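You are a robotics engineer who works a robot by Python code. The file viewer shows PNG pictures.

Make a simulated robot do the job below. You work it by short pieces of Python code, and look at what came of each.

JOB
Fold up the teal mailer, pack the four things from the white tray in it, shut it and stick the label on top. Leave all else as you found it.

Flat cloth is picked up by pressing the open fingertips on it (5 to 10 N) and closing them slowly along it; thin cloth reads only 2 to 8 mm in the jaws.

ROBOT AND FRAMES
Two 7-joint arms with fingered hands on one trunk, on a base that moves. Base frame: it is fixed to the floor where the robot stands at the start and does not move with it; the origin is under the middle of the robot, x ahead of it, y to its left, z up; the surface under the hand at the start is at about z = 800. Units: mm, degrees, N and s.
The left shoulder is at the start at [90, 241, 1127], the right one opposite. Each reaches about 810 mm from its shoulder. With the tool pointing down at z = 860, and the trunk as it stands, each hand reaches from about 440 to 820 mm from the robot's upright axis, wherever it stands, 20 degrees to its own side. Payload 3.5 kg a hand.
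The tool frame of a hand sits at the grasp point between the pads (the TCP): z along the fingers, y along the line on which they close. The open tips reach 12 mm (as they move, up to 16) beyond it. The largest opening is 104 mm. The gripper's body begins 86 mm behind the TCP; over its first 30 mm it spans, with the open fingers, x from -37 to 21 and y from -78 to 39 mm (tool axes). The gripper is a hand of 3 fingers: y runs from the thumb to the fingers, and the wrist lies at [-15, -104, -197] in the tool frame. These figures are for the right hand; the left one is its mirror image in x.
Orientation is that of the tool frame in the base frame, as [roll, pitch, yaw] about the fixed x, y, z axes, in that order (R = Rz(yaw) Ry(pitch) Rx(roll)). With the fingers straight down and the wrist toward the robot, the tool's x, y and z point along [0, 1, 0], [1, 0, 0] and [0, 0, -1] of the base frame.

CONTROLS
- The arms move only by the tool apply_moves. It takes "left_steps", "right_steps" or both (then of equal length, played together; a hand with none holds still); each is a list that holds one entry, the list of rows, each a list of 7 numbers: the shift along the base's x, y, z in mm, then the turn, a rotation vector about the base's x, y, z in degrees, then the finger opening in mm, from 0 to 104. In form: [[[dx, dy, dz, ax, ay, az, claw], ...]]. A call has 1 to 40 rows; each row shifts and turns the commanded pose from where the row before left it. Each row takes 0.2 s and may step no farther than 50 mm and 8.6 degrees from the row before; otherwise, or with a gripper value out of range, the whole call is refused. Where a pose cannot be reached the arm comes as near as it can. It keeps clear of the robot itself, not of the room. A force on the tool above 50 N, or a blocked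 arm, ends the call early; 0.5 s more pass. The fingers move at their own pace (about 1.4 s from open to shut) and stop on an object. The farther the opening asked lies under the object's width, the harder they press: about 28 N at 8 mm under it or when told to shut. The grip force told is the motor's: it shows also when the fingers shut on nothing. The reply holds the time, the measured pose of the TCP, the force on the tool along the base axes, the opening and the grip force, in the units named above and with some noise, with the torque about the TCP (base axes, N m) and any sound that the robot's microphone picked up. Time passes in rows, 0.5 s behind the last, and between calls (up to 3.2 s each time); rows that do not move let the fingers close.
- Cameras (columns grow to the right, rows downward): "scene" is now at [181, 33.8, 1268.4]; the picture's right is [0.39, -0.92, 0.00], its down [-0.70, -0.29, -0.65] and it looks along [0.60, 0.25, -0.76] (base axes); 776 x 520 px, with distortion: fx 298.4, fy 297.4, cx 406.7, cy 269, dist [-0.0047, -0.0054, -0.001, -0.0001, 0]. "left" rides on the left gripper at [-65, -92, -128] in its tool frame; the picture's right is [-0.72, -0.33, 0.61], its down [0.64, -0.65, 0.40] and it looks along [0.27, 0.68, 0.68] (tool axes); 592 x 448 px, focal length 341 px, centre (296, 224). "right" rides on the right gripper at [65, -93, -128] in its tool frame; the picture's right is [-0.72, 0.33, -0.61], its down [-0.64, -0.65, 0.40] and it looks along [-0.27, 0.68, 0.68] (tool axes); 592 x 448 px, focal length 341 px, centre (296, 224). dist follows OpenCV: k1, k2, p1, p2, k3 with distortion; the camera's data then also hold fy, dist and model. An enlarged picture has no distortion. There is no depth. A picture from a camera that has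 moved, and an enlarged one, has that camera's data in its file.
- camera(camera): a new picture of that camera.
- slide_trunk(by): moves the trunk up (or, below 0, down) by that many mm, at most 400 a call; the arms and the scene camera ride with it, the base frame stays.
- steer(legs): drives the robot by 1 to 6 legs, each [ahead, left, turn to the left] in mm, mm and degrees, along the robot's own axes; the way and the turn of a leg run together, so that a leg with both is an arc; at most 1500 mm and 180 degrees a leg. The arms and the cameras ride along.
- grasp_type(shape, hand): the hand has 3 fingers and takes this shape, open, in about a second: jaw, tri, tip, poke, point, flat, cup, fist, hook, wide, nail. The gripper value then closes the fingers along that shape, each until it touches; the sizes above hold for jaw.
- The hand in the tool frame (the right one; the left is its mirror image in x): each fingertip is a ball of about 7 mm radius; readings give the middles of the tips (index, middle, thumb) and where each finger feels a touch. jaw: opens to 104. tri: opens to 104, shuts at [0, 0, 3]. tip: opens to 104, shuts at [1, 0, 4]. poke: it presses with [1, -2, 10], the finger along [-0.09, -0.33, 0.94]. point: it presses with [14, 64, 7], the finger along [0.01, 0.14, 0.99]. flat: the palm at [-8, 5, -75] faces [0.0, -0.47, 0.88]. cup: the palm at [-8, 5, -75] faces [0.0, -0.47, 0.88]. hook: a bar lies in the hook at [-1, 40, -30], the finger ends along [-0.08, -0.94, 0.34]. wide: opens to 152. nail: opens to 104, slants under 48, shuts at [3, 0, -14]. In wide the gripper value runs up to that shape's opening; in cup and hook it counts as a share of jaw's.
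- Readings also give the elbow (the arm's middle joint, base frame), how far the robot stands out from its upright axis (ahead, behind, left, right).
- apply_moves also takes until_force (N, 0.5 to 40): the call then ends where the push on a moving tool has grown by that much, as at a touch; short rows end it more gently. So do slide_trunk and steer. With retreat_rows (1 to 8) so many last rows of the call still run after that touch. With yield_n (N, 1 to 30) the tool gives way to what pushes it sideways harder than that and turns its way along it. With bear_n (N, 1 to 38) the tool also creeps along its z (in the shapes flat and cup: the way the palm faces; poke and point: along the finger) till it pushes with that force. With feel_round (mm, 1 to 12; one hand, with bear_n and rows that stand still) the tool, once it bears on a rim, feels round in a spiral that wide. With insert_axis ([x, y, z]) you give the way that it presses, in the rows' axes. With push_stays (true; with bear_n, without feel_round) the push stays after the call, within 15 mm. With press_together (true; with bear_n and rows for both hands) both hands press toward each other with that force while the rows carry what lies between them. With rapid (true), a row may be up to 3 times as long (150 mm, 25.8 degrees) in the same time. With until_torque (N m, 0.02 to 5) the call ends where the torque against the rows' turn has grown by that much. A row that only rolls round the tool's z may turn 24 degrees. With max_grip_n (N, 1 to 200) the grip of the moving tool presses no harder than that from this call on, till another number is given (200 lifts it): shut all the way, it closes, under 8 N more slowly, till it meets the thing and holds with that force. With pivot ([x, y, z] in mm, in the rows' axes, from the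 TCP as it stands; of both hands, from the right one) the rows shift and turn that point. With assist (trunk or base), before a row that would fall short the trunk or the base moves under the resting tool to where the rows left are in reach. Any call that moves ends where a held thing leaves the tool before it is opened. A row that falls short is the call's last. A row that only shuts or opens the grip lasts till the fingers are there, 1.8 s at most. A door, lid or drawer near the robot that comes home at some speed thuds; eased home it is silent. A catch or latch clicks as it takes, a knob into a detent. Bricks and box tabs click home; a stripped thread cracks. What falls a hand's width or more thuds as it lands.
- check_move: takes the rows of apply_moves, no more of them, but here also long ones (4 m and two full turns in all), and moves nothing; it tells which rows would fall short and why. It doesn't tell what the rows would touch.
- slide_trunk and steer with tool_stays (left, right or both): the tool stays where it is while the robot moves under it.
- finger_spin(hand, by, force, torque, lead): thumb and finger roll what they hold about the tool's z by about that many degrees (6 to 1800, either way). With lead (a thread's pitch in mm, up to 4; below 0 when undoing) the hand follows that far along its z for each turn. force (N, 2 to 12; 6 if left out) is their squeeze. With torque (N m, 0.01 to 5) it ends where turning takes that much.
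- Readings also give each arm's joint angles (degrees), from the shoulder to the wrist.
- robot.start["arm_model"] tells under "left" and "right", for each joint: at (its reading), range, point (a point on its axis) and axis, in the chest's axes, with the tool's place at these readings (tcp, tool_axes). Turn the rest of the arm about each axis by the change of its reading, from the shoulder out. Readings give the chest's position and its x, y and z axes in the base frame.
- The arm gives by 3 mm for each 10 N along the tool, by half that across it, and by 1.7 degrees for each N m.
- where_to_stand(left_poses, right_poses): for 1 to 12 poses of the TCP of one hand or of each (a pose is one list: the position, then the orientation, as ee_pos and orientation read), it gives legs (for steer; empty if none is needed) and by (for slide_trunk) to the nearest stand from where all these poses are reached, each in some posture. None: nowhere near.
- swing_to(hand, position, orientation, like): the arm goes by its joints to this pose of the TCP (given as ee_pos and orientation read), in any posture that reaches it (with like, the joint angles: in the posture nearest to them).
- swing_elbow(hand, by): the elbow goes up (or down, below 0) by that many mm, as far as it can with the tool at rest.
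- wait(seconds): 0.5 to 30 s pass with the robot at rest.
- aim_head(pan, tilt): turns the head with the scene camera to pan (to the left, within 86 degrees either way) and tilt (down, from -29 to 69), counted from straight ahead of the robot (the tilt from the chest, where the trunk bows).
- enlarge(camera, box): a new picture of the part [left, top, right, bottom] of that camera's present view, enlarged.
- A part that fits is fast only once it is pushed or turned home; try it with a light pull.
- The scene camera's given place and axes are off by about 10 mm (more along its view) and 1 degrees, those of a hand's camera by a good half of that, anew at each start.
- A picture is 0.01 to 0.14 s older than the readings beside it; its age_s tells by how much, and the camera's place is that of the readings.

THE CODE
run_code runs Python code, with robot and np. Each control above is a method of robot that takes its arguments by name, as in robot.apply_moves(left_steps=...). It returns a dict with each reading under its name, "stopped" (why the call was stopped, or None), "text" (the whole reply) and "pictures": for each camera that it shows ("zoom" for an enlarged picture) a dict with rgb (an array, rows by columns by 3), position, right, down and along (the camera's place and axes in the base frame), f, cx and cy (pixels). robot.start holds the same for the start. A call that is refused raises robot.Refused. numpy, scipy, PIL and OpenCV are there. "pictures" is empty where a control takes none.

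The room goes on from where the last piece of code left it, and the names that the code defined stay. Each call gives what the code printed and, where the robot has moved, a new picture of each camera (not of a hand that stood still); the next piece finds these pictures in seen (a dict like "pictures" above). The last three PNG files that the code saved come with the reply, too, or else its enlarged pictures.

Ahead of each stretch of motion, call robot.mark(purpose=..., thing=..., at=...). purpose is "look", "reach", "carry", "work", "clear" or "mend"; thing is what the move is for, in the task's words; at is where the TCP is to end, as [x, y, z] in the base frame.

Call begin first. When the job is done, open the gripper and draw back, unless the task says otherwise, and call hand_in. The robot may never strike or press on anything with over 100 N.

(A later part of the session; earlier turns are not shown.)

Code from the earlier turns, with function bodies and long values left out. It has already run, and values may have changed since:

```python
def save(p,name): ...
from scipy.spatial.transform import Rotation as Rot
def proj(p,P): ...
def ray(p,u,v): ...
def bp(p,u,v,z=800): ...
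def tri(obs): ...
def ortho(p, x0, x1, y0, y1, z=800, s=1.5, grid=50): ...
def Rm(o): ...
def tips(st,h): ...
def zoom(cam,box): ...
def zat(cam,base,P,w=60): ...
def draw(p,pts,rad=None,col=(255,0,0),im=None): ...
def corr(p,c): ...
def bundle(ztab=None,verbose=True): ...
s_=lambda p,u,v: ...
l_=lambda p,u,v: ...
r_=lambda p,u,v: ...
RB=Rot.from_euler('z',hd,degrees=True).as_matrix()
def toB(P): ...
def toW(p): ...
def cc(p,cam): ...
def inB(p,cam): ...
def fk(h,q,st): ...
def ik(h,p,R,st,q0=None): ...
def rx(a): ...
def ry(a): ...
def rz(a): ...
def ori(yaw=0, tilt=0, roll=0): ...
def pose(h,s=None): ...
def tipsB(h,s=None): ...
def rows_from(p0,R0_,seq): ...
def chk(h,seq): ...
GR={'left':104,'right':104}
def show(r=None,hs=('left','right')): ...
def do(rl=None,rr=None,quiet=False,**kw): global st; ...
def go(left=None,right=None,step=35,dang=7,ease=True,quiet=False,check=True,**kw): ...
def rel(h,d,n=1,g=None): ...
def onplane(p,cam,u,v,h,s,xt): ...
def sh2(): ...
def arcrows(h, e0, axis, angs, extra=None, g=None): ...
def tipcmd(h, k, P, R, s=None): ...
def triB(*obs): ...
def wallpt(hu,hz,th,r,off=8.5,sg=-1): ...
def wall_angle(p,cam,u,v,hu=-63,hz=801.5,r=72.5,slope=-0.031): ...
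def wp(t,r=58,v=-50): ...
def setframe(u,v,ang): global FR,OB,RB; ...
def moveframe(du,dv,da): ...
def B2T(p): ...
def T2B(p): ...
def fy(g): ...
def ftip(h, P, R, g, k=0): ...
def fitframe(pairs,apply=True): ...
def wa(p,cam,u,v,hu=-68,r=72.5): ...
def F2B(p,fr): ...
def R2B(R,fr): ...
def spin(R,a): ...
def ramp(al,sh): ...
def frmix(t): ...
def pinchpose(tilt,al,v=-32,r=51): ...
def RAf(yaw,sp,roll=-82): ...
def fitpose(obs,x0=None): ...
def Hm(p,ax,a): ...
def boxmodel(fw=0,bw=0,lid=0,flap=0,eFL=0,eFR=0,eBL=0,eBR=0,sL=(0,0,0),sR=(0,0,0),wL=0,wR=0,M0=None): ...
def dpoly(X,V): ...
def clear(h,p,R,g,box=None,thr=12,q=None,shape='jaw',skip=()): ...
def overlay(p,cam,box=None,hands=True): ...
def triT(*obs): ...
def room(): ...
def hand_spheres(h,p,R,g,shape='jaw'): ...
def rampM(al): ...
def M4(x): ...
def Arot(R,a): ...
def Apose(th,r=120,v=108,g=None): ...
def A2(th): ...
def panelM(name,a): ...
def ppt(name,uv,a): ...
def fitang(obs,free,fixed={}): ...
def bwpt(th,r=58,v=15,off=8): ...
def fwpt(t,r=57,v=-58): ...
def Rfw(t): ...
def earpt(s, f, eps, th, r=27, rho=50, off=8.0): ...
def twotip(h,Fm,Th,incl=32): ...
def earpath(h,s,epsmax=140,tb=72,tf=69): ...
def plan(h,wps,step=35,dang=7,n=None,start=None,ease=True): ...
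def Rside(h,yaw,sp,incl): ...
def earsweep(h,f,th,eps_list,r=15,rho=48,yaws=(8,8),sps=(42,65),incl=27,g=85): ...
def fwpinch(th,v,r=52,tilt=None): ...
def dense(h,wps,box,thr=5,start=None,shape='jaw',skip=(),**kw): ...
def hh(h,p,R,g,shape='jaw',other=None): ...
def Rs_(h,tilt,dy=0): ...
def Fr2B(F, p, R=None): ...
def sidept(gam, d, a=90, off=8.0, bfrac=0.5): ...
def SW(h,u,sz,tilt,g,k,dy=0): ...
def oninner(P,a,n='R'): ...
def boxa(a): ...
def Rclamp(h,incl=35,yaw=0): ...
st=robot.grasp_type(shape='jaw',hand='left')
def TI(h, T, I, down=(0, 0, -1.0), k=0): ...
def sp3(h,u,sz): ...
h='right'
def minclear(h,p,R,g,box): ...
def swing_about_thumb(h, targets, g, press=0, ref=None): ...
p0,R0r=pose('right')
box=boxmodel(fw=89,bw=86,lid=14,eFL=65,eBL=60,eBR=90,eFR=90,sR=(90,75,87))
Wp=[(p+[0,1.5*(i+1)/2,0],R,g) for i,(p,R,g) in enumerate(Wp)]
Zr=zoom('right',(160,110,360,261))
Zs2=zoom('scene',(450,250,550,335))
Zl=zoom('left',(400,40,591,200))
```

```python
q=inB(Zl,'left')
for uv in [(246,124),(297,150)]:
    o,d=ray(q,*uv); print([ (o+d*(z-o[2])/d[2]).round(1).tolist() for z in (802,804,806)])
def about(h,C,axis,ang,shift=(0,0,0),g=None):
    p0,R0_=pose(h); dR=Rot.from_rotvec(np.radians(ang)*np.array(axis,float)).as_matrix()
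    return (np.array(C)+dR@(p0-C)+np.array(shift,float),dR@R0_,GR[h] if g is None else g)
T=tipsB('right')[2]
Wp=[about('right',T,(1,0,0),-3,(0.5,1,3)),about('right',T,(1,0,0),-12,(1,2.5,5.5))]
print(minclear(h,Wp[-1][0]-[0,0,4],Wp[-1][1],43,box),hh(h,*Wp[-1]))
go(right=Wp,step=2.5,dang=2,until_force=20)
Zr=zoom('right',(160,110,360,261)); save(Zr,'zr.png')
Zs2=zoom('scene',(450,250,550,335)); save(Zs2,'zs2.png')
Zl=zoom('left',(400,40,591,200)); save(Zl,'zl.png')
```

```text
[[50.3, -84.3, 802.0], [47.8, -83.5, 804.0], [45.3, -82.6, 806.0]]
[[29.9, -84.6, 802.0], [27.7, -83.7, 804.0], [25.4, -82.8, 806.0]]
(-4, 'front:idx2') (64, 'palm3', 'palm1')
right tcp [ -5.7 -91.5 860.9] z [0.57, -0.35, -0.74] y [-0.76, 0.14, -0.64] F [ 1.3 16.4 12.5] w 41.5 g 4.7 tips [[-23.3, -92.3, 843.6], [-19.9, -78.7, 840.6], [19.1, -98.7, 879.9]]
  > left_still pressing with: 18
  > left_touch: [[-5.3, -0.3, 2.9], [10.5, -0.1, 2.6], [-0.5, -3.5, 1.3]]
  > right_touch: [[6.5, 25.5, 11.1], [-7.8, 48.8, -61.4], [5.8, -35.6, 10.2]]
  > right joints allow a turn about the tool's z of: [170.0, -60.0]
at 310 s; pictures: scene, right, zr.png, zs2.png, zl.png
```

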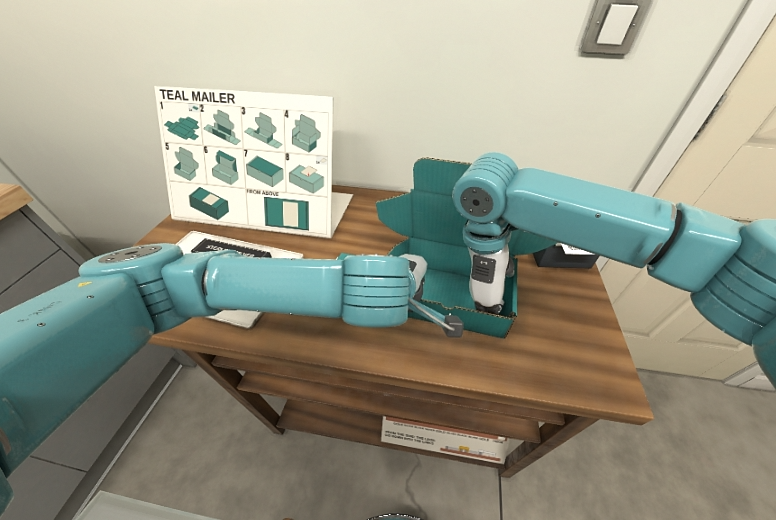

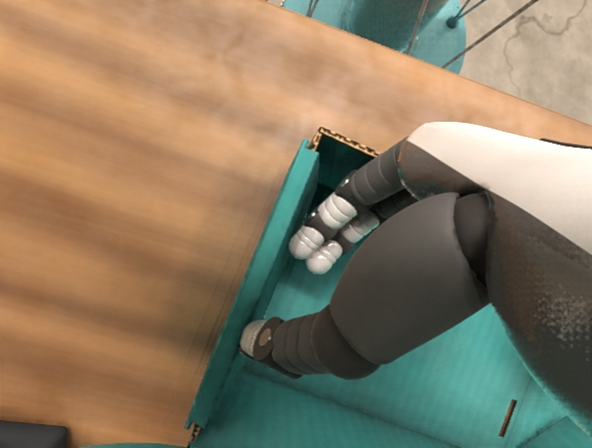

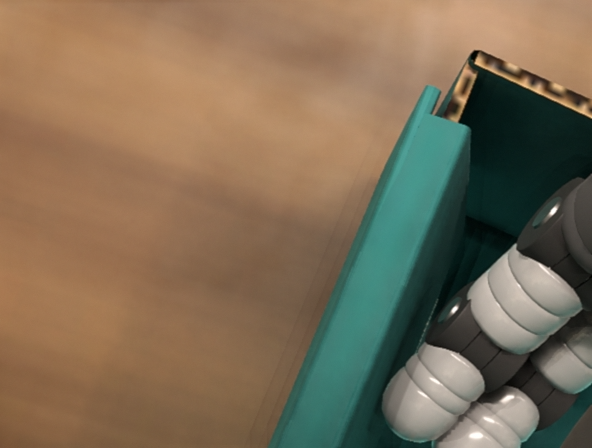

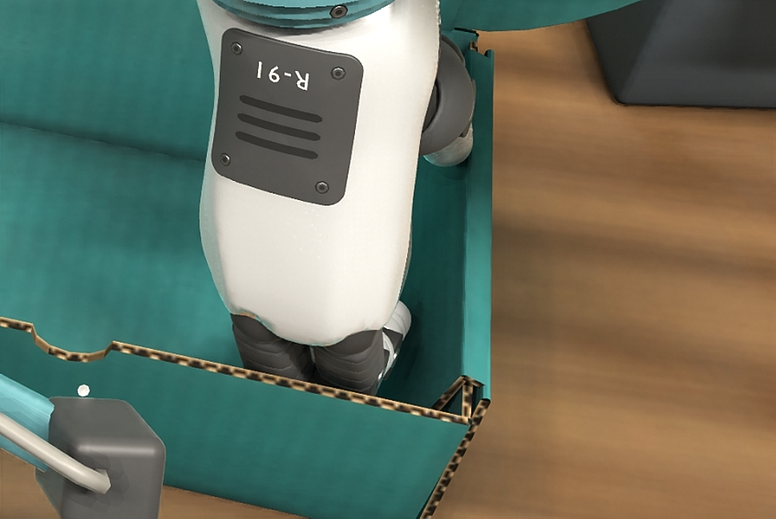

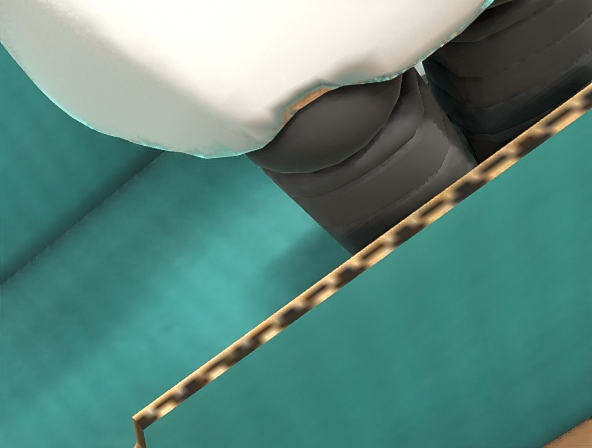

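```python
p0,R0r=pose('right'); F=np.array(st['right_ft_force'])@RB
cmd0=(p0-0.45*F,R0r)
sh=np.array([0,-1.5,0])
Wp=[TI(h,sp3(h,19,(100,886))+sh,sp3(h,-22,sidept(243,34))+sh,down=(0.45,-0.1,-1)),
    TI(h,sp3(h,15,(106,893))+sh,sp3(h,-22,sidept(217,39))+sh,down=(0.35,0.1,-1)),
    TI(h,sp3(h,-4,(119,892))+sh,sp3(h,-28,sidept(204,48))+sh,down=(0.15,0.05,-1))]
Wp=[(p,R,max(g,41)) for p,R,g in Wp]
print([(p.round(),round(g)) for p,R,g in Wp])
robot.mark(purpose="mend",thing="right side wall: back to the pinch, thumb outside",at=[float(x) for x in toW(Wp[-1][0])])
GR['right']=41; DG=6
do(None,plan('right',Wp,step=8,dang=5,start=cmd0))
print('want',Wp[-1][0])
Zs2=zoom('scene',(420,230,560,340)); save(Zs2,'zs2.png')
Zb=zoom('scene',(350,130,570,277)); save(Zb,'zb.png')
```

```text
[(array([ -2., -88., 870.]), 43), (array([ -3., -85., 880.]), 47), (array([-14., -87., 882.]), 57)]
right tcp [-12.8 -90.3 879.9] z [0.27, -0.27, -0.92] y [-0.28, 0.9, -0.35] F [-0.4 -0.7 -0.2] w 56.3 g 0.2 tips [[-27.4, -60.8, 862.3], [-11.2, -56.2, 865.8], [-1.6, -124.0, 889.8]]
  > left_still pressing with: 18
  > left_touch: [[-5.9, -0.1, 2.4], [9.6, -0.1, 2.3], [-0.7, -3.1, 1.9]]
  > right_touch: [[9.8, 38.1, 12.5], -, -]
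  > right joints allow a turn about the tool's z of: [110.0, -140.0]
want [-14.1 -87.1 881.8]
at 313 s; pictures: scene, right, zs2.png, zb.png
```

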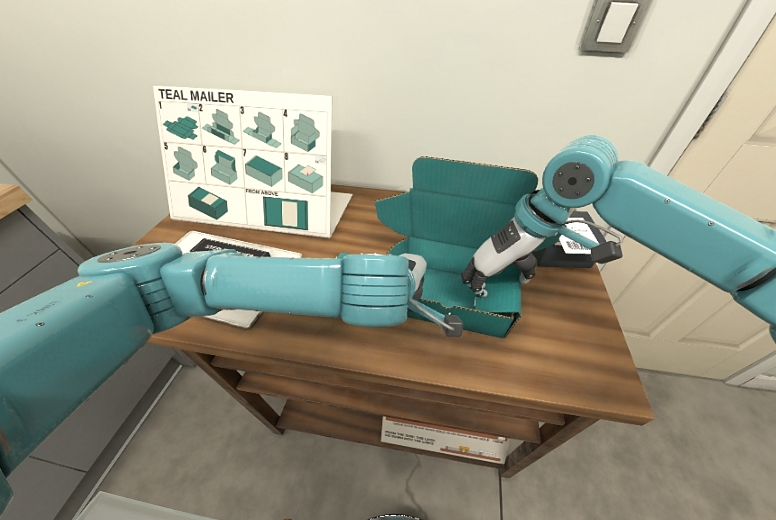

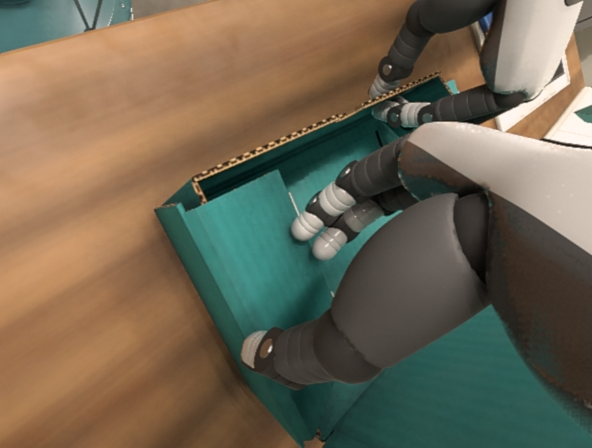

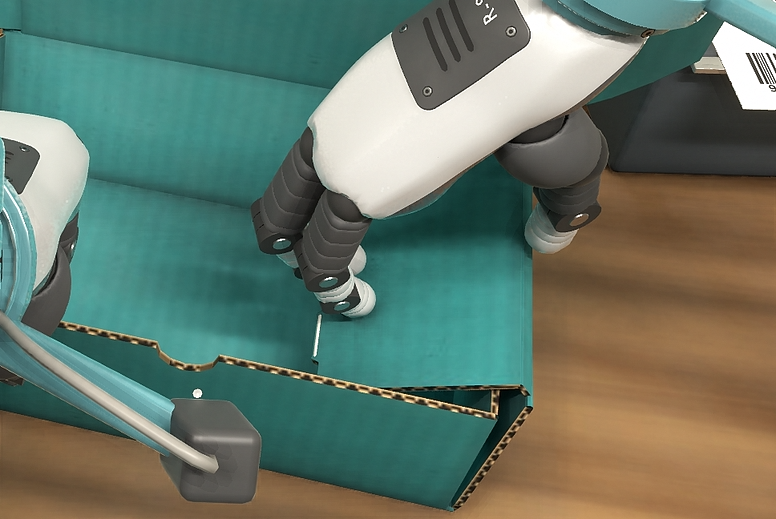

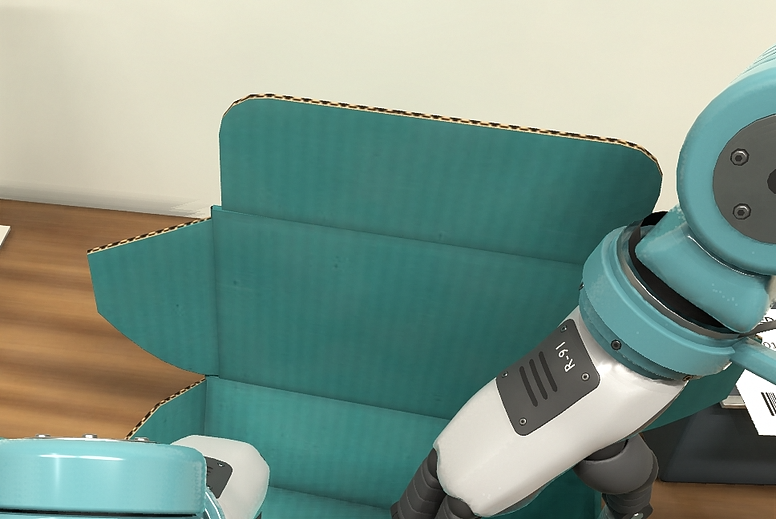

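```python
Pr=seen['right']; Pl_=robot.camera(camera='left')['pictures']['left']
obs=[('base',(-68,-108),s_(Zs2,454,510)),('sideR',(-68,-109),r_(Pr,156,210)),
('front',(-140,-106),s_(Zs2,495,417)),('front',(-140,-12),s_(Zs2,219,359)),('front',(-140,12),s_(Zs2,157,344)),('front',(-140,-106),r_(Pr,194,180)),('front',(-140,106),r_(Pr,439,74)),
('sideR',(-68,-182),s_(Zs2,529,407)),('sideR',(-68,-182),r_(Pr,178,204)),('innerR',(-64,-188),s_(Zs2,521,388)),('innerR',(-60.5,-260),r_(Pr,278,170)),('innerR',(64,-188),r_(Pr,308,436)),
('lid',(269,98),s_(Zb,213,207)),('back',(140,106),s_(Zb,207,376)),('back',(140,106),s_(Zs2,3,31)),('wingL',(239,162),s_(Zb,88,253))]
a=fitang(obs,dict(du=0,dv=0,yaw=0,fw=88,sR=85,tR=45,iR=75,bw=83,lid=14),dict(wL=11))
for P in tipsB('right'): print(oninner(P,a))
print(ppt('sideR',(0,-182),a),ppt('innerR',(0,-188),a),ppt('innerR',(0,-260),a))
save(Pl_,'l.png')
```

```text
{'du': 1.0, 'dv': -4.0, 'yaw': -1.2, 'fw': 84.7, 'sR': 83.2, 'tR': 66.9, 'iR': 56.2, 'bw': 82.8, 'lid': 18.0} res [1.5 2.9 1.8 1.6 0.9 2.3 3.3 1.5 2.8 1.7 1.1 3.  0.8 0.8 0.5 0.6]
u -27.2 d 55.4 off 10.8
u -11.1 d 58.3 off 16.1
u -0.1 d -13.0 off 7.7
[  -1.4 -120.5  874.2] [  -1.3 -116.   876.7] [  0.  -51.5 844.8]
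at 313 s; pictures: l.png
```

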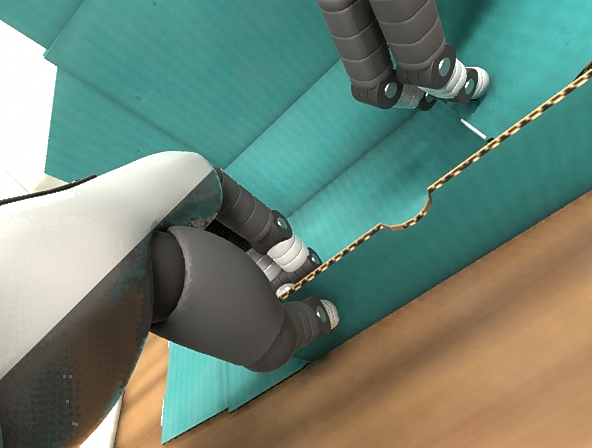

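```python
moveframe(a['du'],a['dv'],a['yaw'])
U=-31
def pinch2(h,u,f,t,dy=0):
    # fingers' mid tip at f=(s,z), thumb tip at t=(s,z)
    L=np.hypot(t[0]-f[0],t[1]-f[1]); g=L-15.2; tilt=np.degrees(np.arctan2(f[1]-t[1],t[0]-f[0]))+1.0
    return SW(h,u,t,tilt,float(max(g,0)),2,dy=dy)
Wp=[pinch2(h,-18,sidept(207,57,a=84,bfrac=.55),(126,876),dy=8),pinch2(h,U,sidept(212,57,a=87,bfrac=.55),(121.5,860)),pinch2(h,U,sidept(222,56,a=89,bfrac=.5),(118,851))]
box=boxmodel(fw=89,bw=90,lid=18,eFL=65,eBL=60,eBR=90,eFR=90,sR=(89,65,68))
for w in Wp: print(w[0].round(),round(w[2]),minclear(h,*w,box))
DG=6
go(right=Wp,step=9,dang=5,max_grip_n=5)
Zp=zoom('scene',(500,190,640,284)); save(Zp,'zp.png')
```

```text
frame [-27.3 -25.8  -5.5]
[-23. -90. 870.] 57 (-8, 'flap:palm3')
[-31. -87. 860.] 52 (np.float64(14.107400176321612), 'stripR:thumb1')
[-31. -87. 852.] 46 (np.float64(12.032694894048488), 'sideR:thumb1')
right tcp [-31.1 -87.2 851.5] z [-0.0, -0.08, -1.0] y [-0.0, 1.0, -0.08] F [-1.  -2.8  1.7] w 43.0 g 2.2 tips [[-37.6, -60.1, 845.0], [-20.8, -58.0, 845.1], [-31.2, -116.6, 850.3]]
  > left_still pressing with: 18
  > left_touch: [[-5.6, 0.9, 3.4], [9.4, 0.7, 2.0], [-1.2, -3.1, 2.5]]
  > right_touch: [[6.2, 23.7, 8.8], -, [-0.2, -22.2, 2.6]]
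  > right joints allow a turn about the tool's z of: [180.0, -140.0]
at 316 s; pictures: scene, right, zp.png
```

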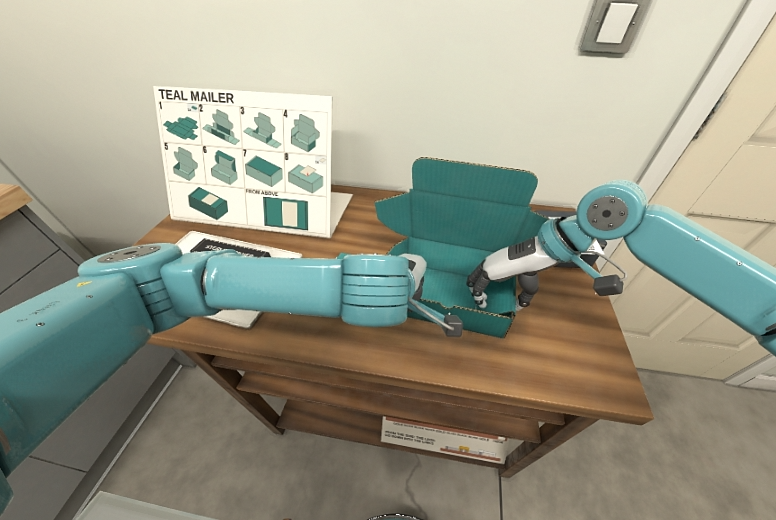

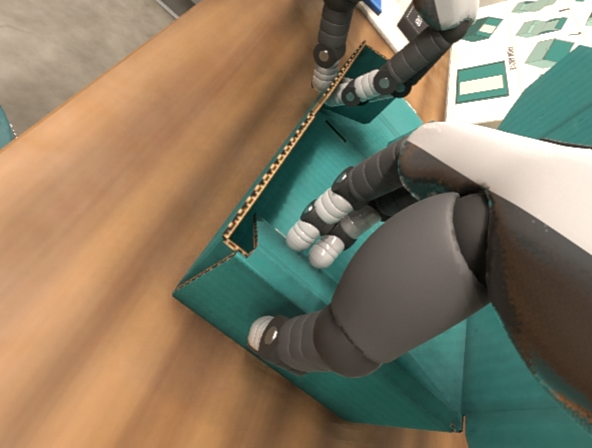

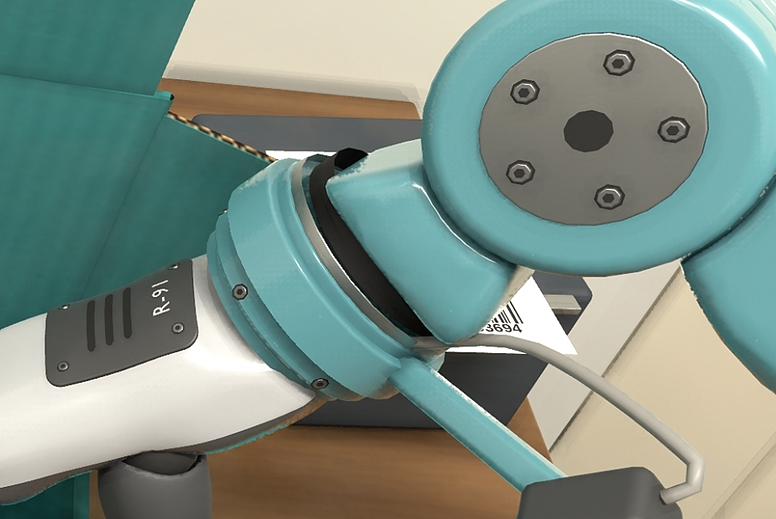

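```python
robot.mark(purpose="work",thing="right side wall: squeeze the inner wall out until the tabs drop",at=[float(x) for x in toW((-31,-105,826))])
do(rel('left',(5,0,0),3)+rel('left',(0,0,0),2),None,bear_n=18,push_stays=True)
Wp=[pinch2(h,U,sidept(ga,56,off=8,bfrac=.47),t) for ga,t in ((235,(117.5,838)),(248,(117.5,830)),(260,(117,828)))]
for w in Wp: print(w[0].round(),round(w[2]))
DG=4
go(right=Wp,step=5,dang=3,max_grip_n=12,until_force=14)
Zl=zoom('left',(400,20,591,180)); save(Zl,'zl.png')
Zs2=zoom('scene',(470,270,540,330)); save(Zs2,'zs2.png')
```

```text
left tcp [-67.6  61.8 854.1] z [0.11, 0.01, -0.99] y [0.99, 0.06, 0.11] F [-2.5 -4.9 16.7] w 2.3 g 28.1 tips [[-64.1, 55.8, 851.5], [-63.2, 72.0, 851.4], [-74.6, 62.1, 851.5]]
  > left_mean force: [-3.62, -2.16, 17.37]
  > left_still pressing with: 18
  > left_touch: [[-5.5, 0.2, 1.9], [10.1, 0.5, 1.3], [-1.3, -3.0, 2.2]]
  > right_mean force: [-0.47, -0.64, 0.9]
  > right_touch: [[6.4, 24.4, 9.6], -, [0.3, -22.5, 3.1]]
  > left joints allow a turn about the tool's z of: [240.0, -90.0]
[-31. -90. 840.] 38
[-31. -95. 832.] 28
[ -31. -100.  828.] 18
right tcp [ -29.4 -102.5  827.6] z [-0.0, -0.16, -0.99] y [0.01, 0.99, -0.16] F [-0.4 -6.6  6.7] w 20.1 g 11.3 tips [[-33.9, -92.4, 824.3], [-18.8, -90.0, 824.2], [-29.5, -116.0, 828.4]]
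  > left_still pressing with: 18
  > left_touch: [[-5.9, 0.7, 2.3], [10.2, 0.0, 2.1], [-0.1, -2.7, 1.6]]
  > right_touch: [[5.3, 3.5, 2.3], -, [0.2, -7.6, -0.1]]
  > right joints allow a turn about the tool's z of: [190.0, -140.0]
at 319 s; pictures: scene, right, left, zl.png, zs2.png
```

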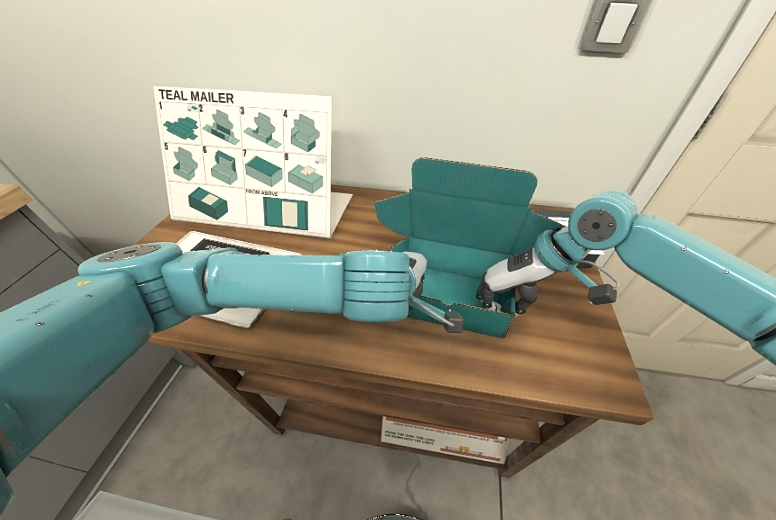

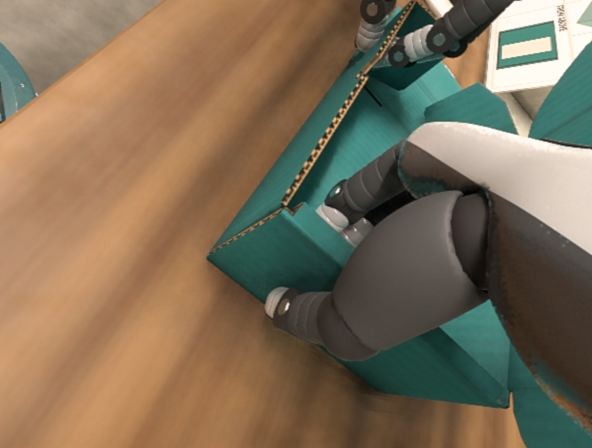

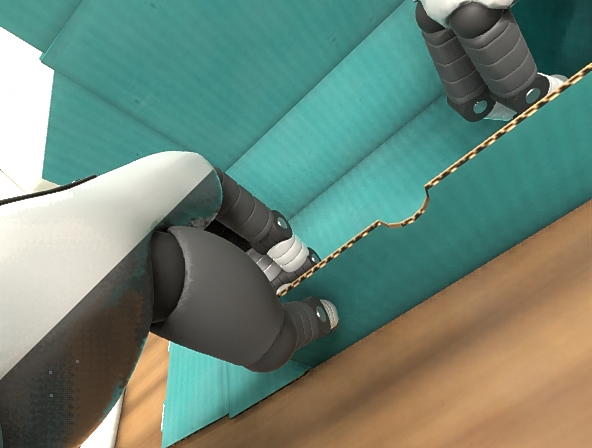

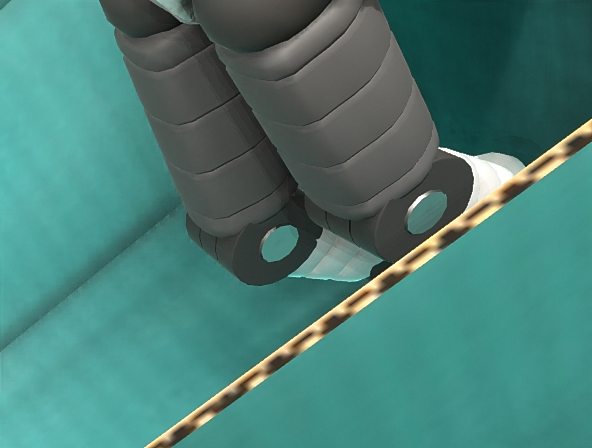

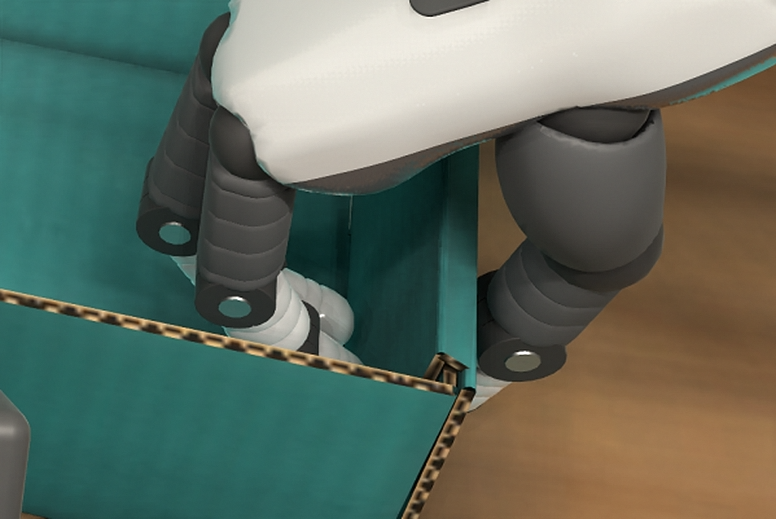

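```python
do(None,rel('right',(0,-3,0.5),3,g=0)+rel('right',(0,0,0),3,g=0),max_grip_n=200)
print([l for l in st['text'].split('\n') if 'sound' in l or 'click' in l])
Zs2=zoom('scene',(470,270,540,330)); save(Zs2,'zs2.png')
```

```text
right tcp [ -30.8 -102.8  829.6] z [0.0, -0.16, -0.99] y [0.01, 0.99, -0.16] F [-0.8 -3.5  4.6] w 13.0 g 27.8 tips [[-36.8, -95.6, 826.9], [-20.1, -94.1, 827.3], [-30.9, -113.7, 829.9]]
  > left_mean force: [-2.59, -1.61, 17.21]
  > left_still pressing with: 18
  > left_touch: [[-5.7, -0.4, 2.0], [9.8, 0.4, 2.2], [0.2, -2.3, 2.3]]
  > right_mean force: [-1.53, -2.93, 4.14]
  > right_touch: [[4.8, 4.3, 2.3], [-11.3, 3.9, 2.3], [-0.8, -4.6, 0.0]]
  > right joints allow a turn about the tool's z of: [190.0, -140.0]
[]
at 321 s; pictures: scene, right, zs2.png
```

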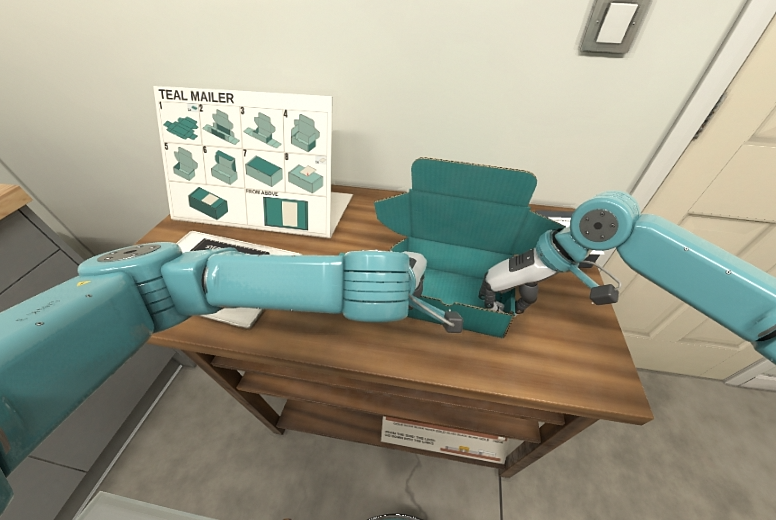

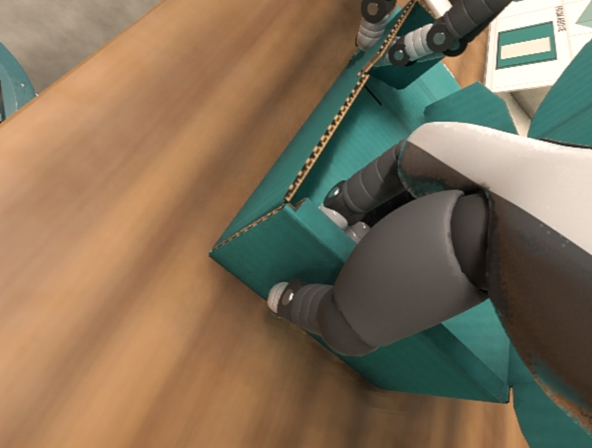

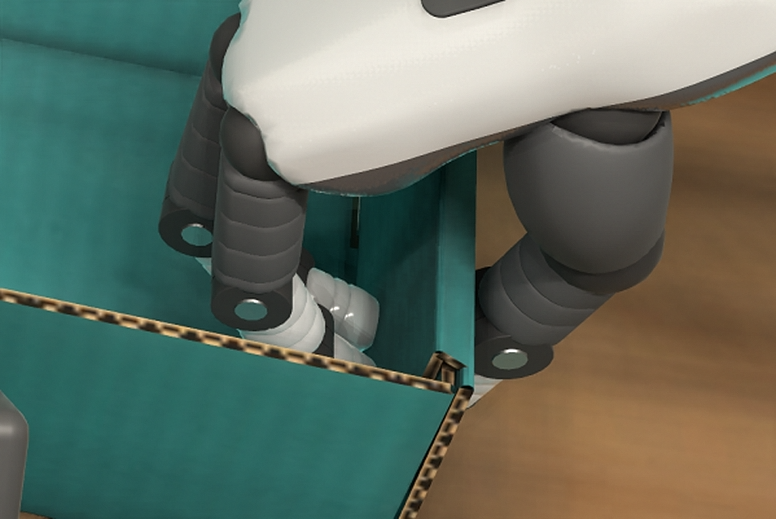

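```python
def snd(): print('SOUND:',[l for l in st['text'].split('\n') if any(k in l.lower() for k in ('sound','click','heard','microphone'))])
T=tipsB('right')[2]
Wp=[about('right',T,(1,0,0),-5,(0,-1,-5)),about('right',T,(1,0,0),-11,(0,-1.5,-10))]
go(right=Wp,step=3,dang=2.5,until_force=28); snd()
Zs2=zoom('scene',(470,270,540,330)); save(Zs2,'zs2.png')
```

```text
right tcp [ -30.3 -101.7  826. ] z [0.01, -0.33, -0.94] y [0.01, 0.94, -0.33] F [-1.8 -3.  21.2] w 13.0 g 27.9 tips [[-37.2, -95.7, 822.7], [-19.9, -93.7, 822.4], [-31.7, -113.4, 827.9]]
  > left_still pressing with: 18
  > left_touch: [[-6.3, 0.1, 2.3], [10.5, 1.1, 1.4], [-0.1, -2.6, 1.6]]
  > right_touch: [[6.7, 3.1, 2.9], [-11.5, 5.1, 6.2], [1.0, -7.5, 0.3]]
  > right joints allow a turn about the tool's z of: [120.0, -90.0]
SOUND: []
at 322 s; pictures: scene, right, zs2.png
```

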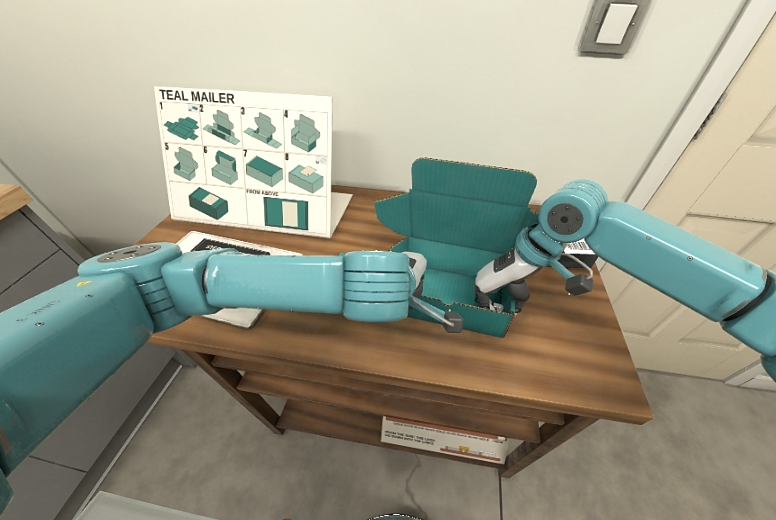

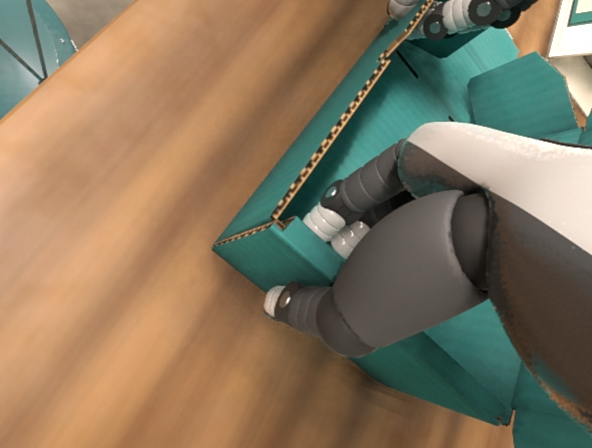

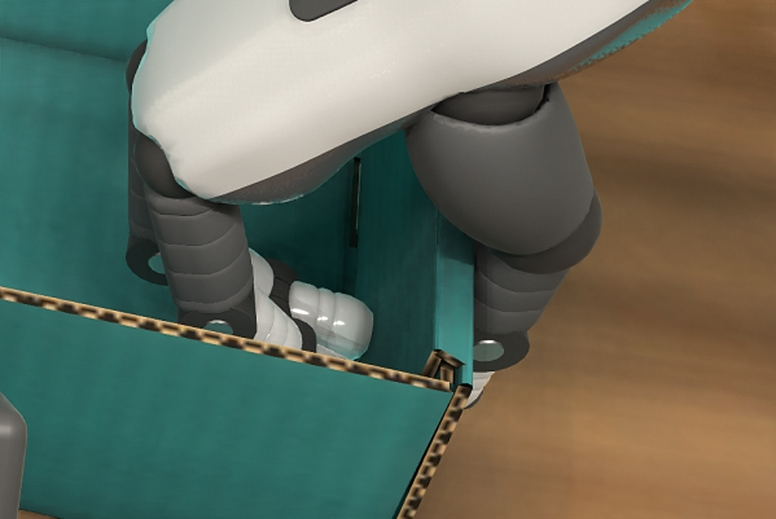

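```python
show(hs=('right',))
def topgap(h,p,R,g,s=104.5,z=877.5):
    S=hand_spheres(h,p,R,g); sg_=1 if h=='left' else -1
    d=[(np.hypot(X[1]-sg_*s,X[2]-z)-r-1.5,n,np.degrees(np.arctan2(X[2]-z,sg_*(X[1]-sg_*s)))) for n,X,r in S]
    lo=min((X[2]-r,n) for n,X,r in S); m=min(d)
    return round(m[0],1),m[1],round(m[2]),round(lo[0],1),lo[1]
T=tipsB('right')[2]
for ang in (0,-4,-8,-12):
    for dz in (0,-5,-10):
        p,R,g=about('right',T,(1,0,0),ang,(0,0,dz)); print(ang,dz,topgap('right',p,R,4),hh('right',p,R,4))
Zr=zoom('right',(230,170,430,321)); save(Zr,'zr.png')
Zs3=zoom('scene',(480,262,530,305)); save(Zs3,'zs3.png')
Zl=zoom('left',(380,0,591,160)); save(Zl,'zl.png')
```

```text
right tcp [ -30.3 -101.7  826. ] z [0.01, -0.33, -0.94] y [0.01, 0.94, -0.33] F [-1.8 -3.  21.2] w 13.0 g 27.9 tips [[-37.2, -95.7, 822.7], [-19.9, -93.7, 822.4], [-31.7, -113.4, 827.9]]
  > left_still pressing with: 18
  > left_touch: [[-6.3, 0.1, 2.3], [10.5, 1.1, 1.4], [-0.1, -2.6, 1.6]]
  > right_touch: [[6.7, 3.1, 2.9], [-11.5, 5.1, 6.2], [1.0, -7.5, 0.3]]
  > right joints allow a turn about the tool's z of: [120.0, -90.0]
0 0 (np.float64(0.8), 'thumb2', 35, np.float64(812.3), 'mid0') (78, 'palm0', 'idx3')
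0 -5 (np.float64(-1.5), 'thumb2', 18, np.float64(807.3), 'mid0') (78, 'palm0', 'idx2')
0 -10 (np.float64(-4.4), 'thumb3', 41, np.float64(802.3), 'mid0') (78, 'palm0', 'idx2')
-4 0 (np.float64(-2.2), 'thumb2', 46, np.float64(810.9), 'mid0') (73, 'palm0', 'idx2')
-4 -5 (np.float64(-5.3), 'thumb2', 27, np.float64(805.9), 'mid0') (73, 'palm0', 'idx2')
-4 -10 (np.float64(-7.6), 'thumb3', 59, np.float64(800.9), 'mid0') (73, 'palm0', 'idx2')
-8 0 (np.float64(-4.8), 'thumb2', 62, np.float64(809.5), 'mid1') (68, 'palm0', 'idx2')
-8 -5 (np.float64(-8.8), 'thumb2', 42, np.float64(804.5), 'mid1') (68, 'palm0', 'idx2')
-8 -10 (np.float64(-10.5), 'thumb2', -6, np.float64(799.5), 'mid1') (68, 'palm0', 'idx2')
-12 0 (np.float64(-7.3), 'thumb2', 7, np.float64(807.2), 'mid1') (63, 'palm0', 'idx2')
-12 -5 (np.float64(-11.3), 'thumb2', 78, np.float64(802.2), 'mid1') (63, 'palm0', 'idx2')
-12 -10 (np.float64(-14.2), 'thumb2', -47, np.float64(797.2), 'mid1') (63, 'palm0', 'idx2')
at 322 s; pictures: zr.png, zs3.png, zl.png
```

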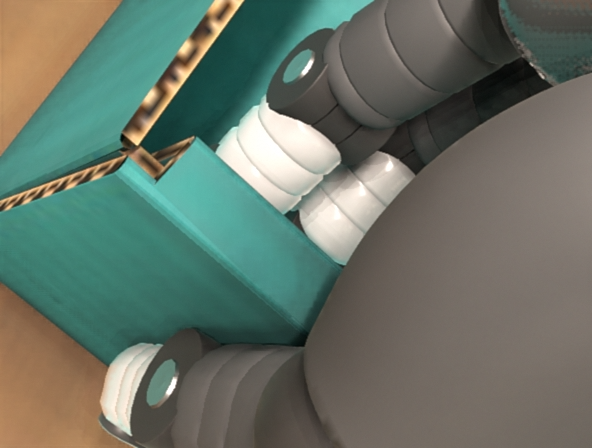

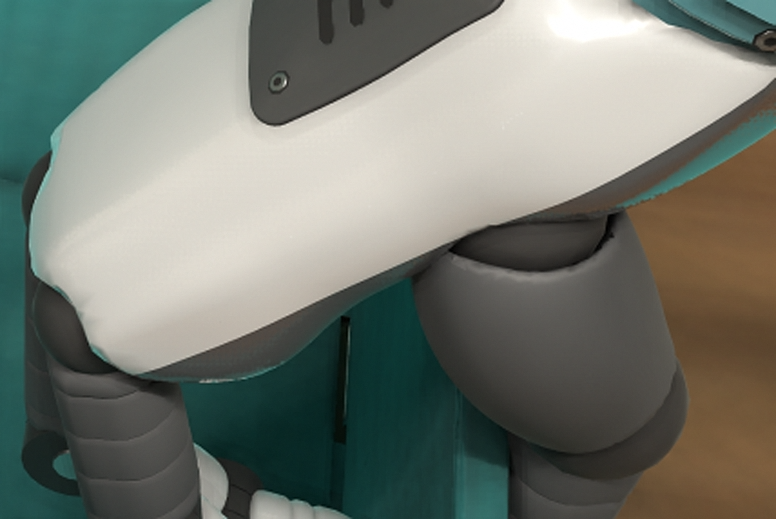

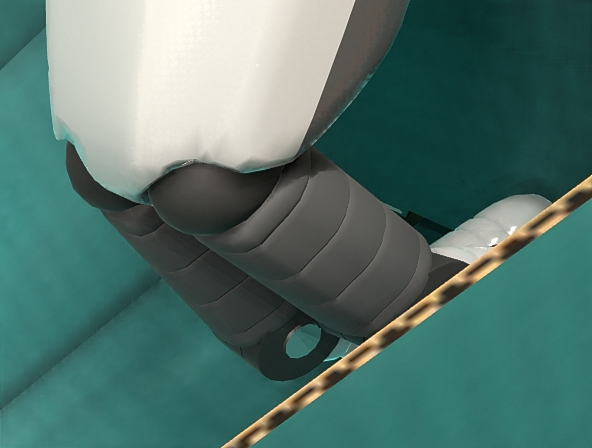

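```python
Wp=[about('right',T,(1,0,0),-2,(0,0,-1)),about('right',T,(1,0,0),-6,(0,0,-4))]
go(right=Wp,step=2,dang=1.5,until_force=20,max_grip_n=10); snd()
Zr=zoom('right',(230,170,430,321)); save(Zr,'zr.png')
Zs2=zoom('scene',(470,270,540,330)); save(Zs2,'zs2.png')
```

```text
right tcp [ -28.8 -103.5  821.3] z [0.0, -0.41, -0.91] y [0.01, 0.91, -0.41] F [-0.9 -3.8 19.9] w 17.0 g 9.9 tips [[-34.6, -96.2, 814.3], [-17.7, -93.3, 814.8], [-30.1, -114.9, 825.8]]
  > left_still pressing with: 18
  > left_touch: [[-6.3, -0.5, 1.8], [10.3, 1.5, 2.4], [0.1, -3.7, 2.5]]
  > right_touch: [[6.5, 6.5, 4.4], [-12.0, 6.4, 5.8], [2.0, -26.6, -43.9]]
  > right joints allow a turn about the tool's z of: [90.0, -80.0]
SOUND: []
at 324 s; pictures: scene, right, zr.png, zs2.png
```

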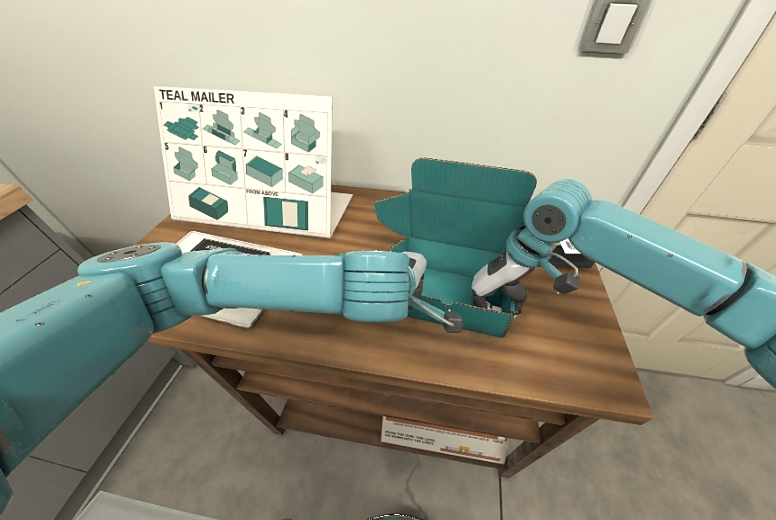

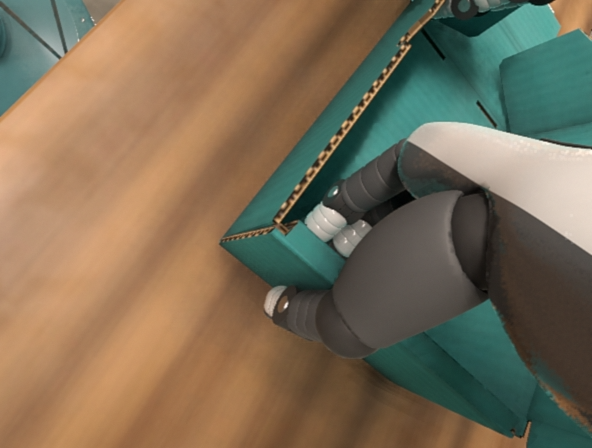

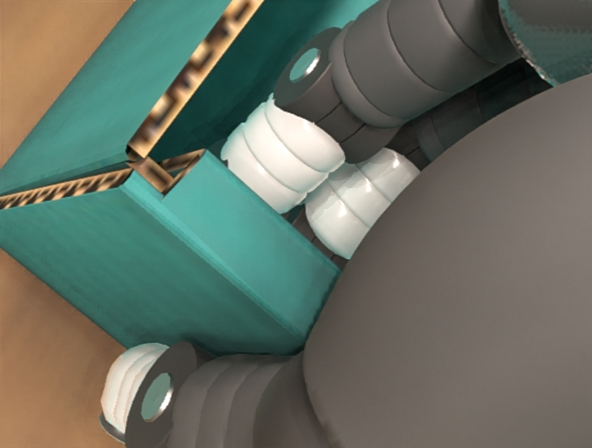

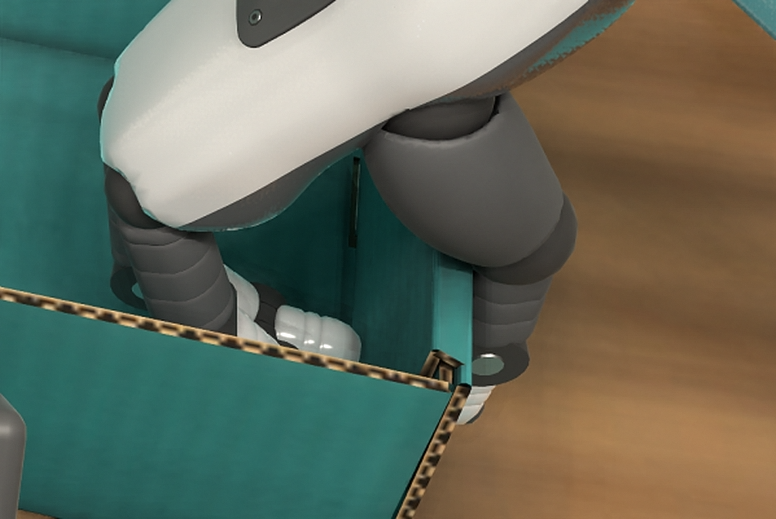

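```python
boxC=boxmodel(fw=88,bw=85,lid=18,eFL=65,eBL=60,eBR=90,eFR=90,wL=11,sR=(90,65,115))
obst={k:boxC[k] for k in ('lid','flap','wingR','wingL','back','front','eFL','eBL')}
def sph(h,p,R,g):
    S=hand_spheres(h,p,R,g); return np.array([s[1] for s in S]),np.array([s[2] for s in S]),[s[0] for s in S]
def mind(X,r,nm,obs):
    b=(1e9,'')
    for k,V in obs.items():
        d=dpoly(X,V)-r-1; i=d.argmin()
        if d[i]<b[0]: b=(d[i],k+':'+nm[i])
    return b
def presspose(h,P,R,g=0):
    # TCP so that the lowest fingertip's bottom is at P
    X,r,nm=sph(h,np.zeros(3),R,g); i=np.argmin(X[:,2]-r)
    return np.array(P,float)-X[i]+[0,0,r[i]],nm[i]
res=[]
for rt,rr in ((0,0),(12,0),(12,15)):
    Rr_=ry(-rr)@Rs_('right',rt); pr=np.array([-38,-104.5,832.]); XR,rR,nR=sph('right',pr,Rr_,5)
    cR=mind(XR,rR,nR,obst)
    best=[]
    for yaw in range(-90,16,15):
        for tl in range(-15,46,15):
            for ro in range(-60,16,15):
                R=ori(yaw,tl,ro)
                if R[2,2]>-0.55: continue
                for u in (5,15,25,35):
                    p,n0=presspose('left',(u,-103,878),R)
                    if n0[-1]!='0': continue
                    X,r,nm=sph('left',p,R,0)
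                    d=np.linalg.norm(X[:,None]-XR[None],axis=2)-r[:,None]-rR[None]
                    m=mind(X,r,nm,obst); best.append((round(min(d.min(),m[0]),1),yaw,tl,ro,u,n0,round(d.min()),m[1],R[:,2].round(2).tolist()))
    best.sort(reverse=True); print(rt,rr,cR); 
    for b in best[:6]: print('  ',b)
```

```text
0 0 (np.float64(15.537470254565392), 'front:idx2')
   (np.float64(5.1), -75, 30, 0, 15, 'thumb0', 5, 'flap:palm3', [0.13, -0.48, -0.87])
   (np.float64(0.5), -75, 0, 15, 25, 'idx0', 1, 'wingR:mid2', [0.25, 0.07, -0.97])
   (np.float64(0.1), -90, 30, 15, 25, 'thumb0', 0, 'flap:palm3', [0.26, -0.48, -0.84])
   (np.float64(-0.7), -75, 30, 15, 25, 'thumb0', -1, 'wingR:mid2', [0.37, -0.4, -0.84])
   (np.float64(-0.8), -75, 30, 15, 35, 'thumb0', 7, 'wingR:mid2', [0.37, -0.4, -0.84])
   (np.float64(-1.6), -60, 30, -15, 5, 'thumb0', -2, 'lid:palm0', [0.02, -0.55, -0.84])
12 0 (np.float64(15.754991765311598), 'front:idx2')
   (np.float64(8.0), -75, 30, 15, 25, 'thumb0', 8, 'wingR:mid2', [0.37, -0.4, -0.84])
   (np.float64(7.4), -75, 30, 0, 15, 'thumb0', 11, 'flap:palm3', [0.13, -0.48, -0.87])
   (np.float64(6.6), -75, 15, 15, 25, 'thumb0', 7, 'wingR:mid2', [0.31, -0.17, -0.93])
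   (np.float64(6.4), -75, 0, 15, 25, 'idx0', 10, 'wingR:mid2', [0.25, 0.07, -0.97])
   (np.float64(4.1), -90, 30, 15, 25, 'thumb0', 5, 'flap:palm3', [0.26, -0.48, -0.84])
   (np.float64(3.0), -60, 0, 15, 15, 'idx0', 3, 'wingR:mid2', [0.22, 0.13, -0.97])
12 15 (np.float64(3.9526393815161036), 'front:idx2')
   (np.float64(17.7), -75, 15, 15, 15, 'thumb0', 20, 'wingR:mid2', [0.31, -0.17, -0.93])
   (np.float64(17.7), -75, 0, 15, 5, 'idx0', 18, 'wingR:mid2', [0.25, 0.07, -0.97])
   (np.float64(17.4), -75, 30, 15, 15, 'thumb0', 17, 'wingR:mid2', [0.37, -0.4, -0.84])
   (np.float64(16.4), -75, 30, 0, 5, 'thumb0', 16, 'flap:palm3', [0.13, -0.48, -0.87])
   (np.float64(16.2), -75, 0, 15, 15, 'idx0', 27, 'wingR:mid2', [0.25, 0.07, -0.97])
   (np.float64(14.9), -75, -15, 15, 5, 'idx0', 17, 'flap:palm3', [0.19, 0.31, -0.93])
at 324 s; pictures: none, as the robot has not moved
```

```python
Rr_n=ry(-12)@Rs_('right',10); pr_n=np.array([-29.5,-104.5,828.])
XR,rR,nR=sph('right',pr_n,Rr_n,5); print('right',mind(XR,rR,nR,obst),minclear('right',pr_n,Rr_n,5,boxC))
for u in (10,18,25):
  for yaw,tl,ro in ((-75,12,15),(-75,12,22),(-85,12,22),(-65,12,15)):
    R=ori(yaw,tl,ro); p=ftip('left',(u,-102.5,885.5),R,20,0); X,r,nm=sph('left',p,R,20)
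    d=np.linalg.norm(X[:,None]-XR[None],axis=2)-r[:,None]-rR[None]; i,j=np.unravel_index(d.argmin(),d.shape)
    print(u,yaw,tl,ro,round(d.min()),nm[i],nR[j],mind(X,r,nm,obst))
```

```text
right (np.float64(13.988491620552066), 'front:idx2') (np.float64(12.823384367106694), 'innerR:idx1')
10 -75 12 15 9 idx3 palm0 (np.float64(23.403977789656977), 'wingR:mid2')
10 -75 12 22 2 idx3 palm0 (np.float64(27.399434192747037), 'wingR:mid2')
10 -85 12 22 2 idx3 palm0 (np.float64(30.579509490089592), 'wingR:mid2')
10 -65 12 15 6 thumb0 mid2 (np.float64(20.818252598838672), 'wingR:mid2')
18 -75 12 15 16 idx3 palm0 (np.float64(15.609017271375063), 'wingR:mid2')
18 -75 12 22 9 idx3 palm0 (np.float64(19.60447367446512), 'wingR:mid2')
18 -85 12 22 8 idx3 palm0 (np.float64(22.784548971807673), 'wingR:mid2')
18 -65 12 15 13 thumb1 mid2 (np.float64(13.023292080556754), 'wingR:mid2')
25 -75 12 15 23 idx3 palm0 (np.float64(8.788426817878381), 'wingR:mid2')
25 -75 12 22 15 idx3 palm0 (np.float64(12.783883220968441), 'wingR:mid2')
25 -85 12 22 15 idx3 palm0 (np.float64(15.963958518310996), 'wingR:mid2')
25 -65 12 15 19 thumb1 mid2 (np.float64(6.202701627060076), 'wingR:mid2')
at 324 s; pictures: none, as the robot has not moved
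```

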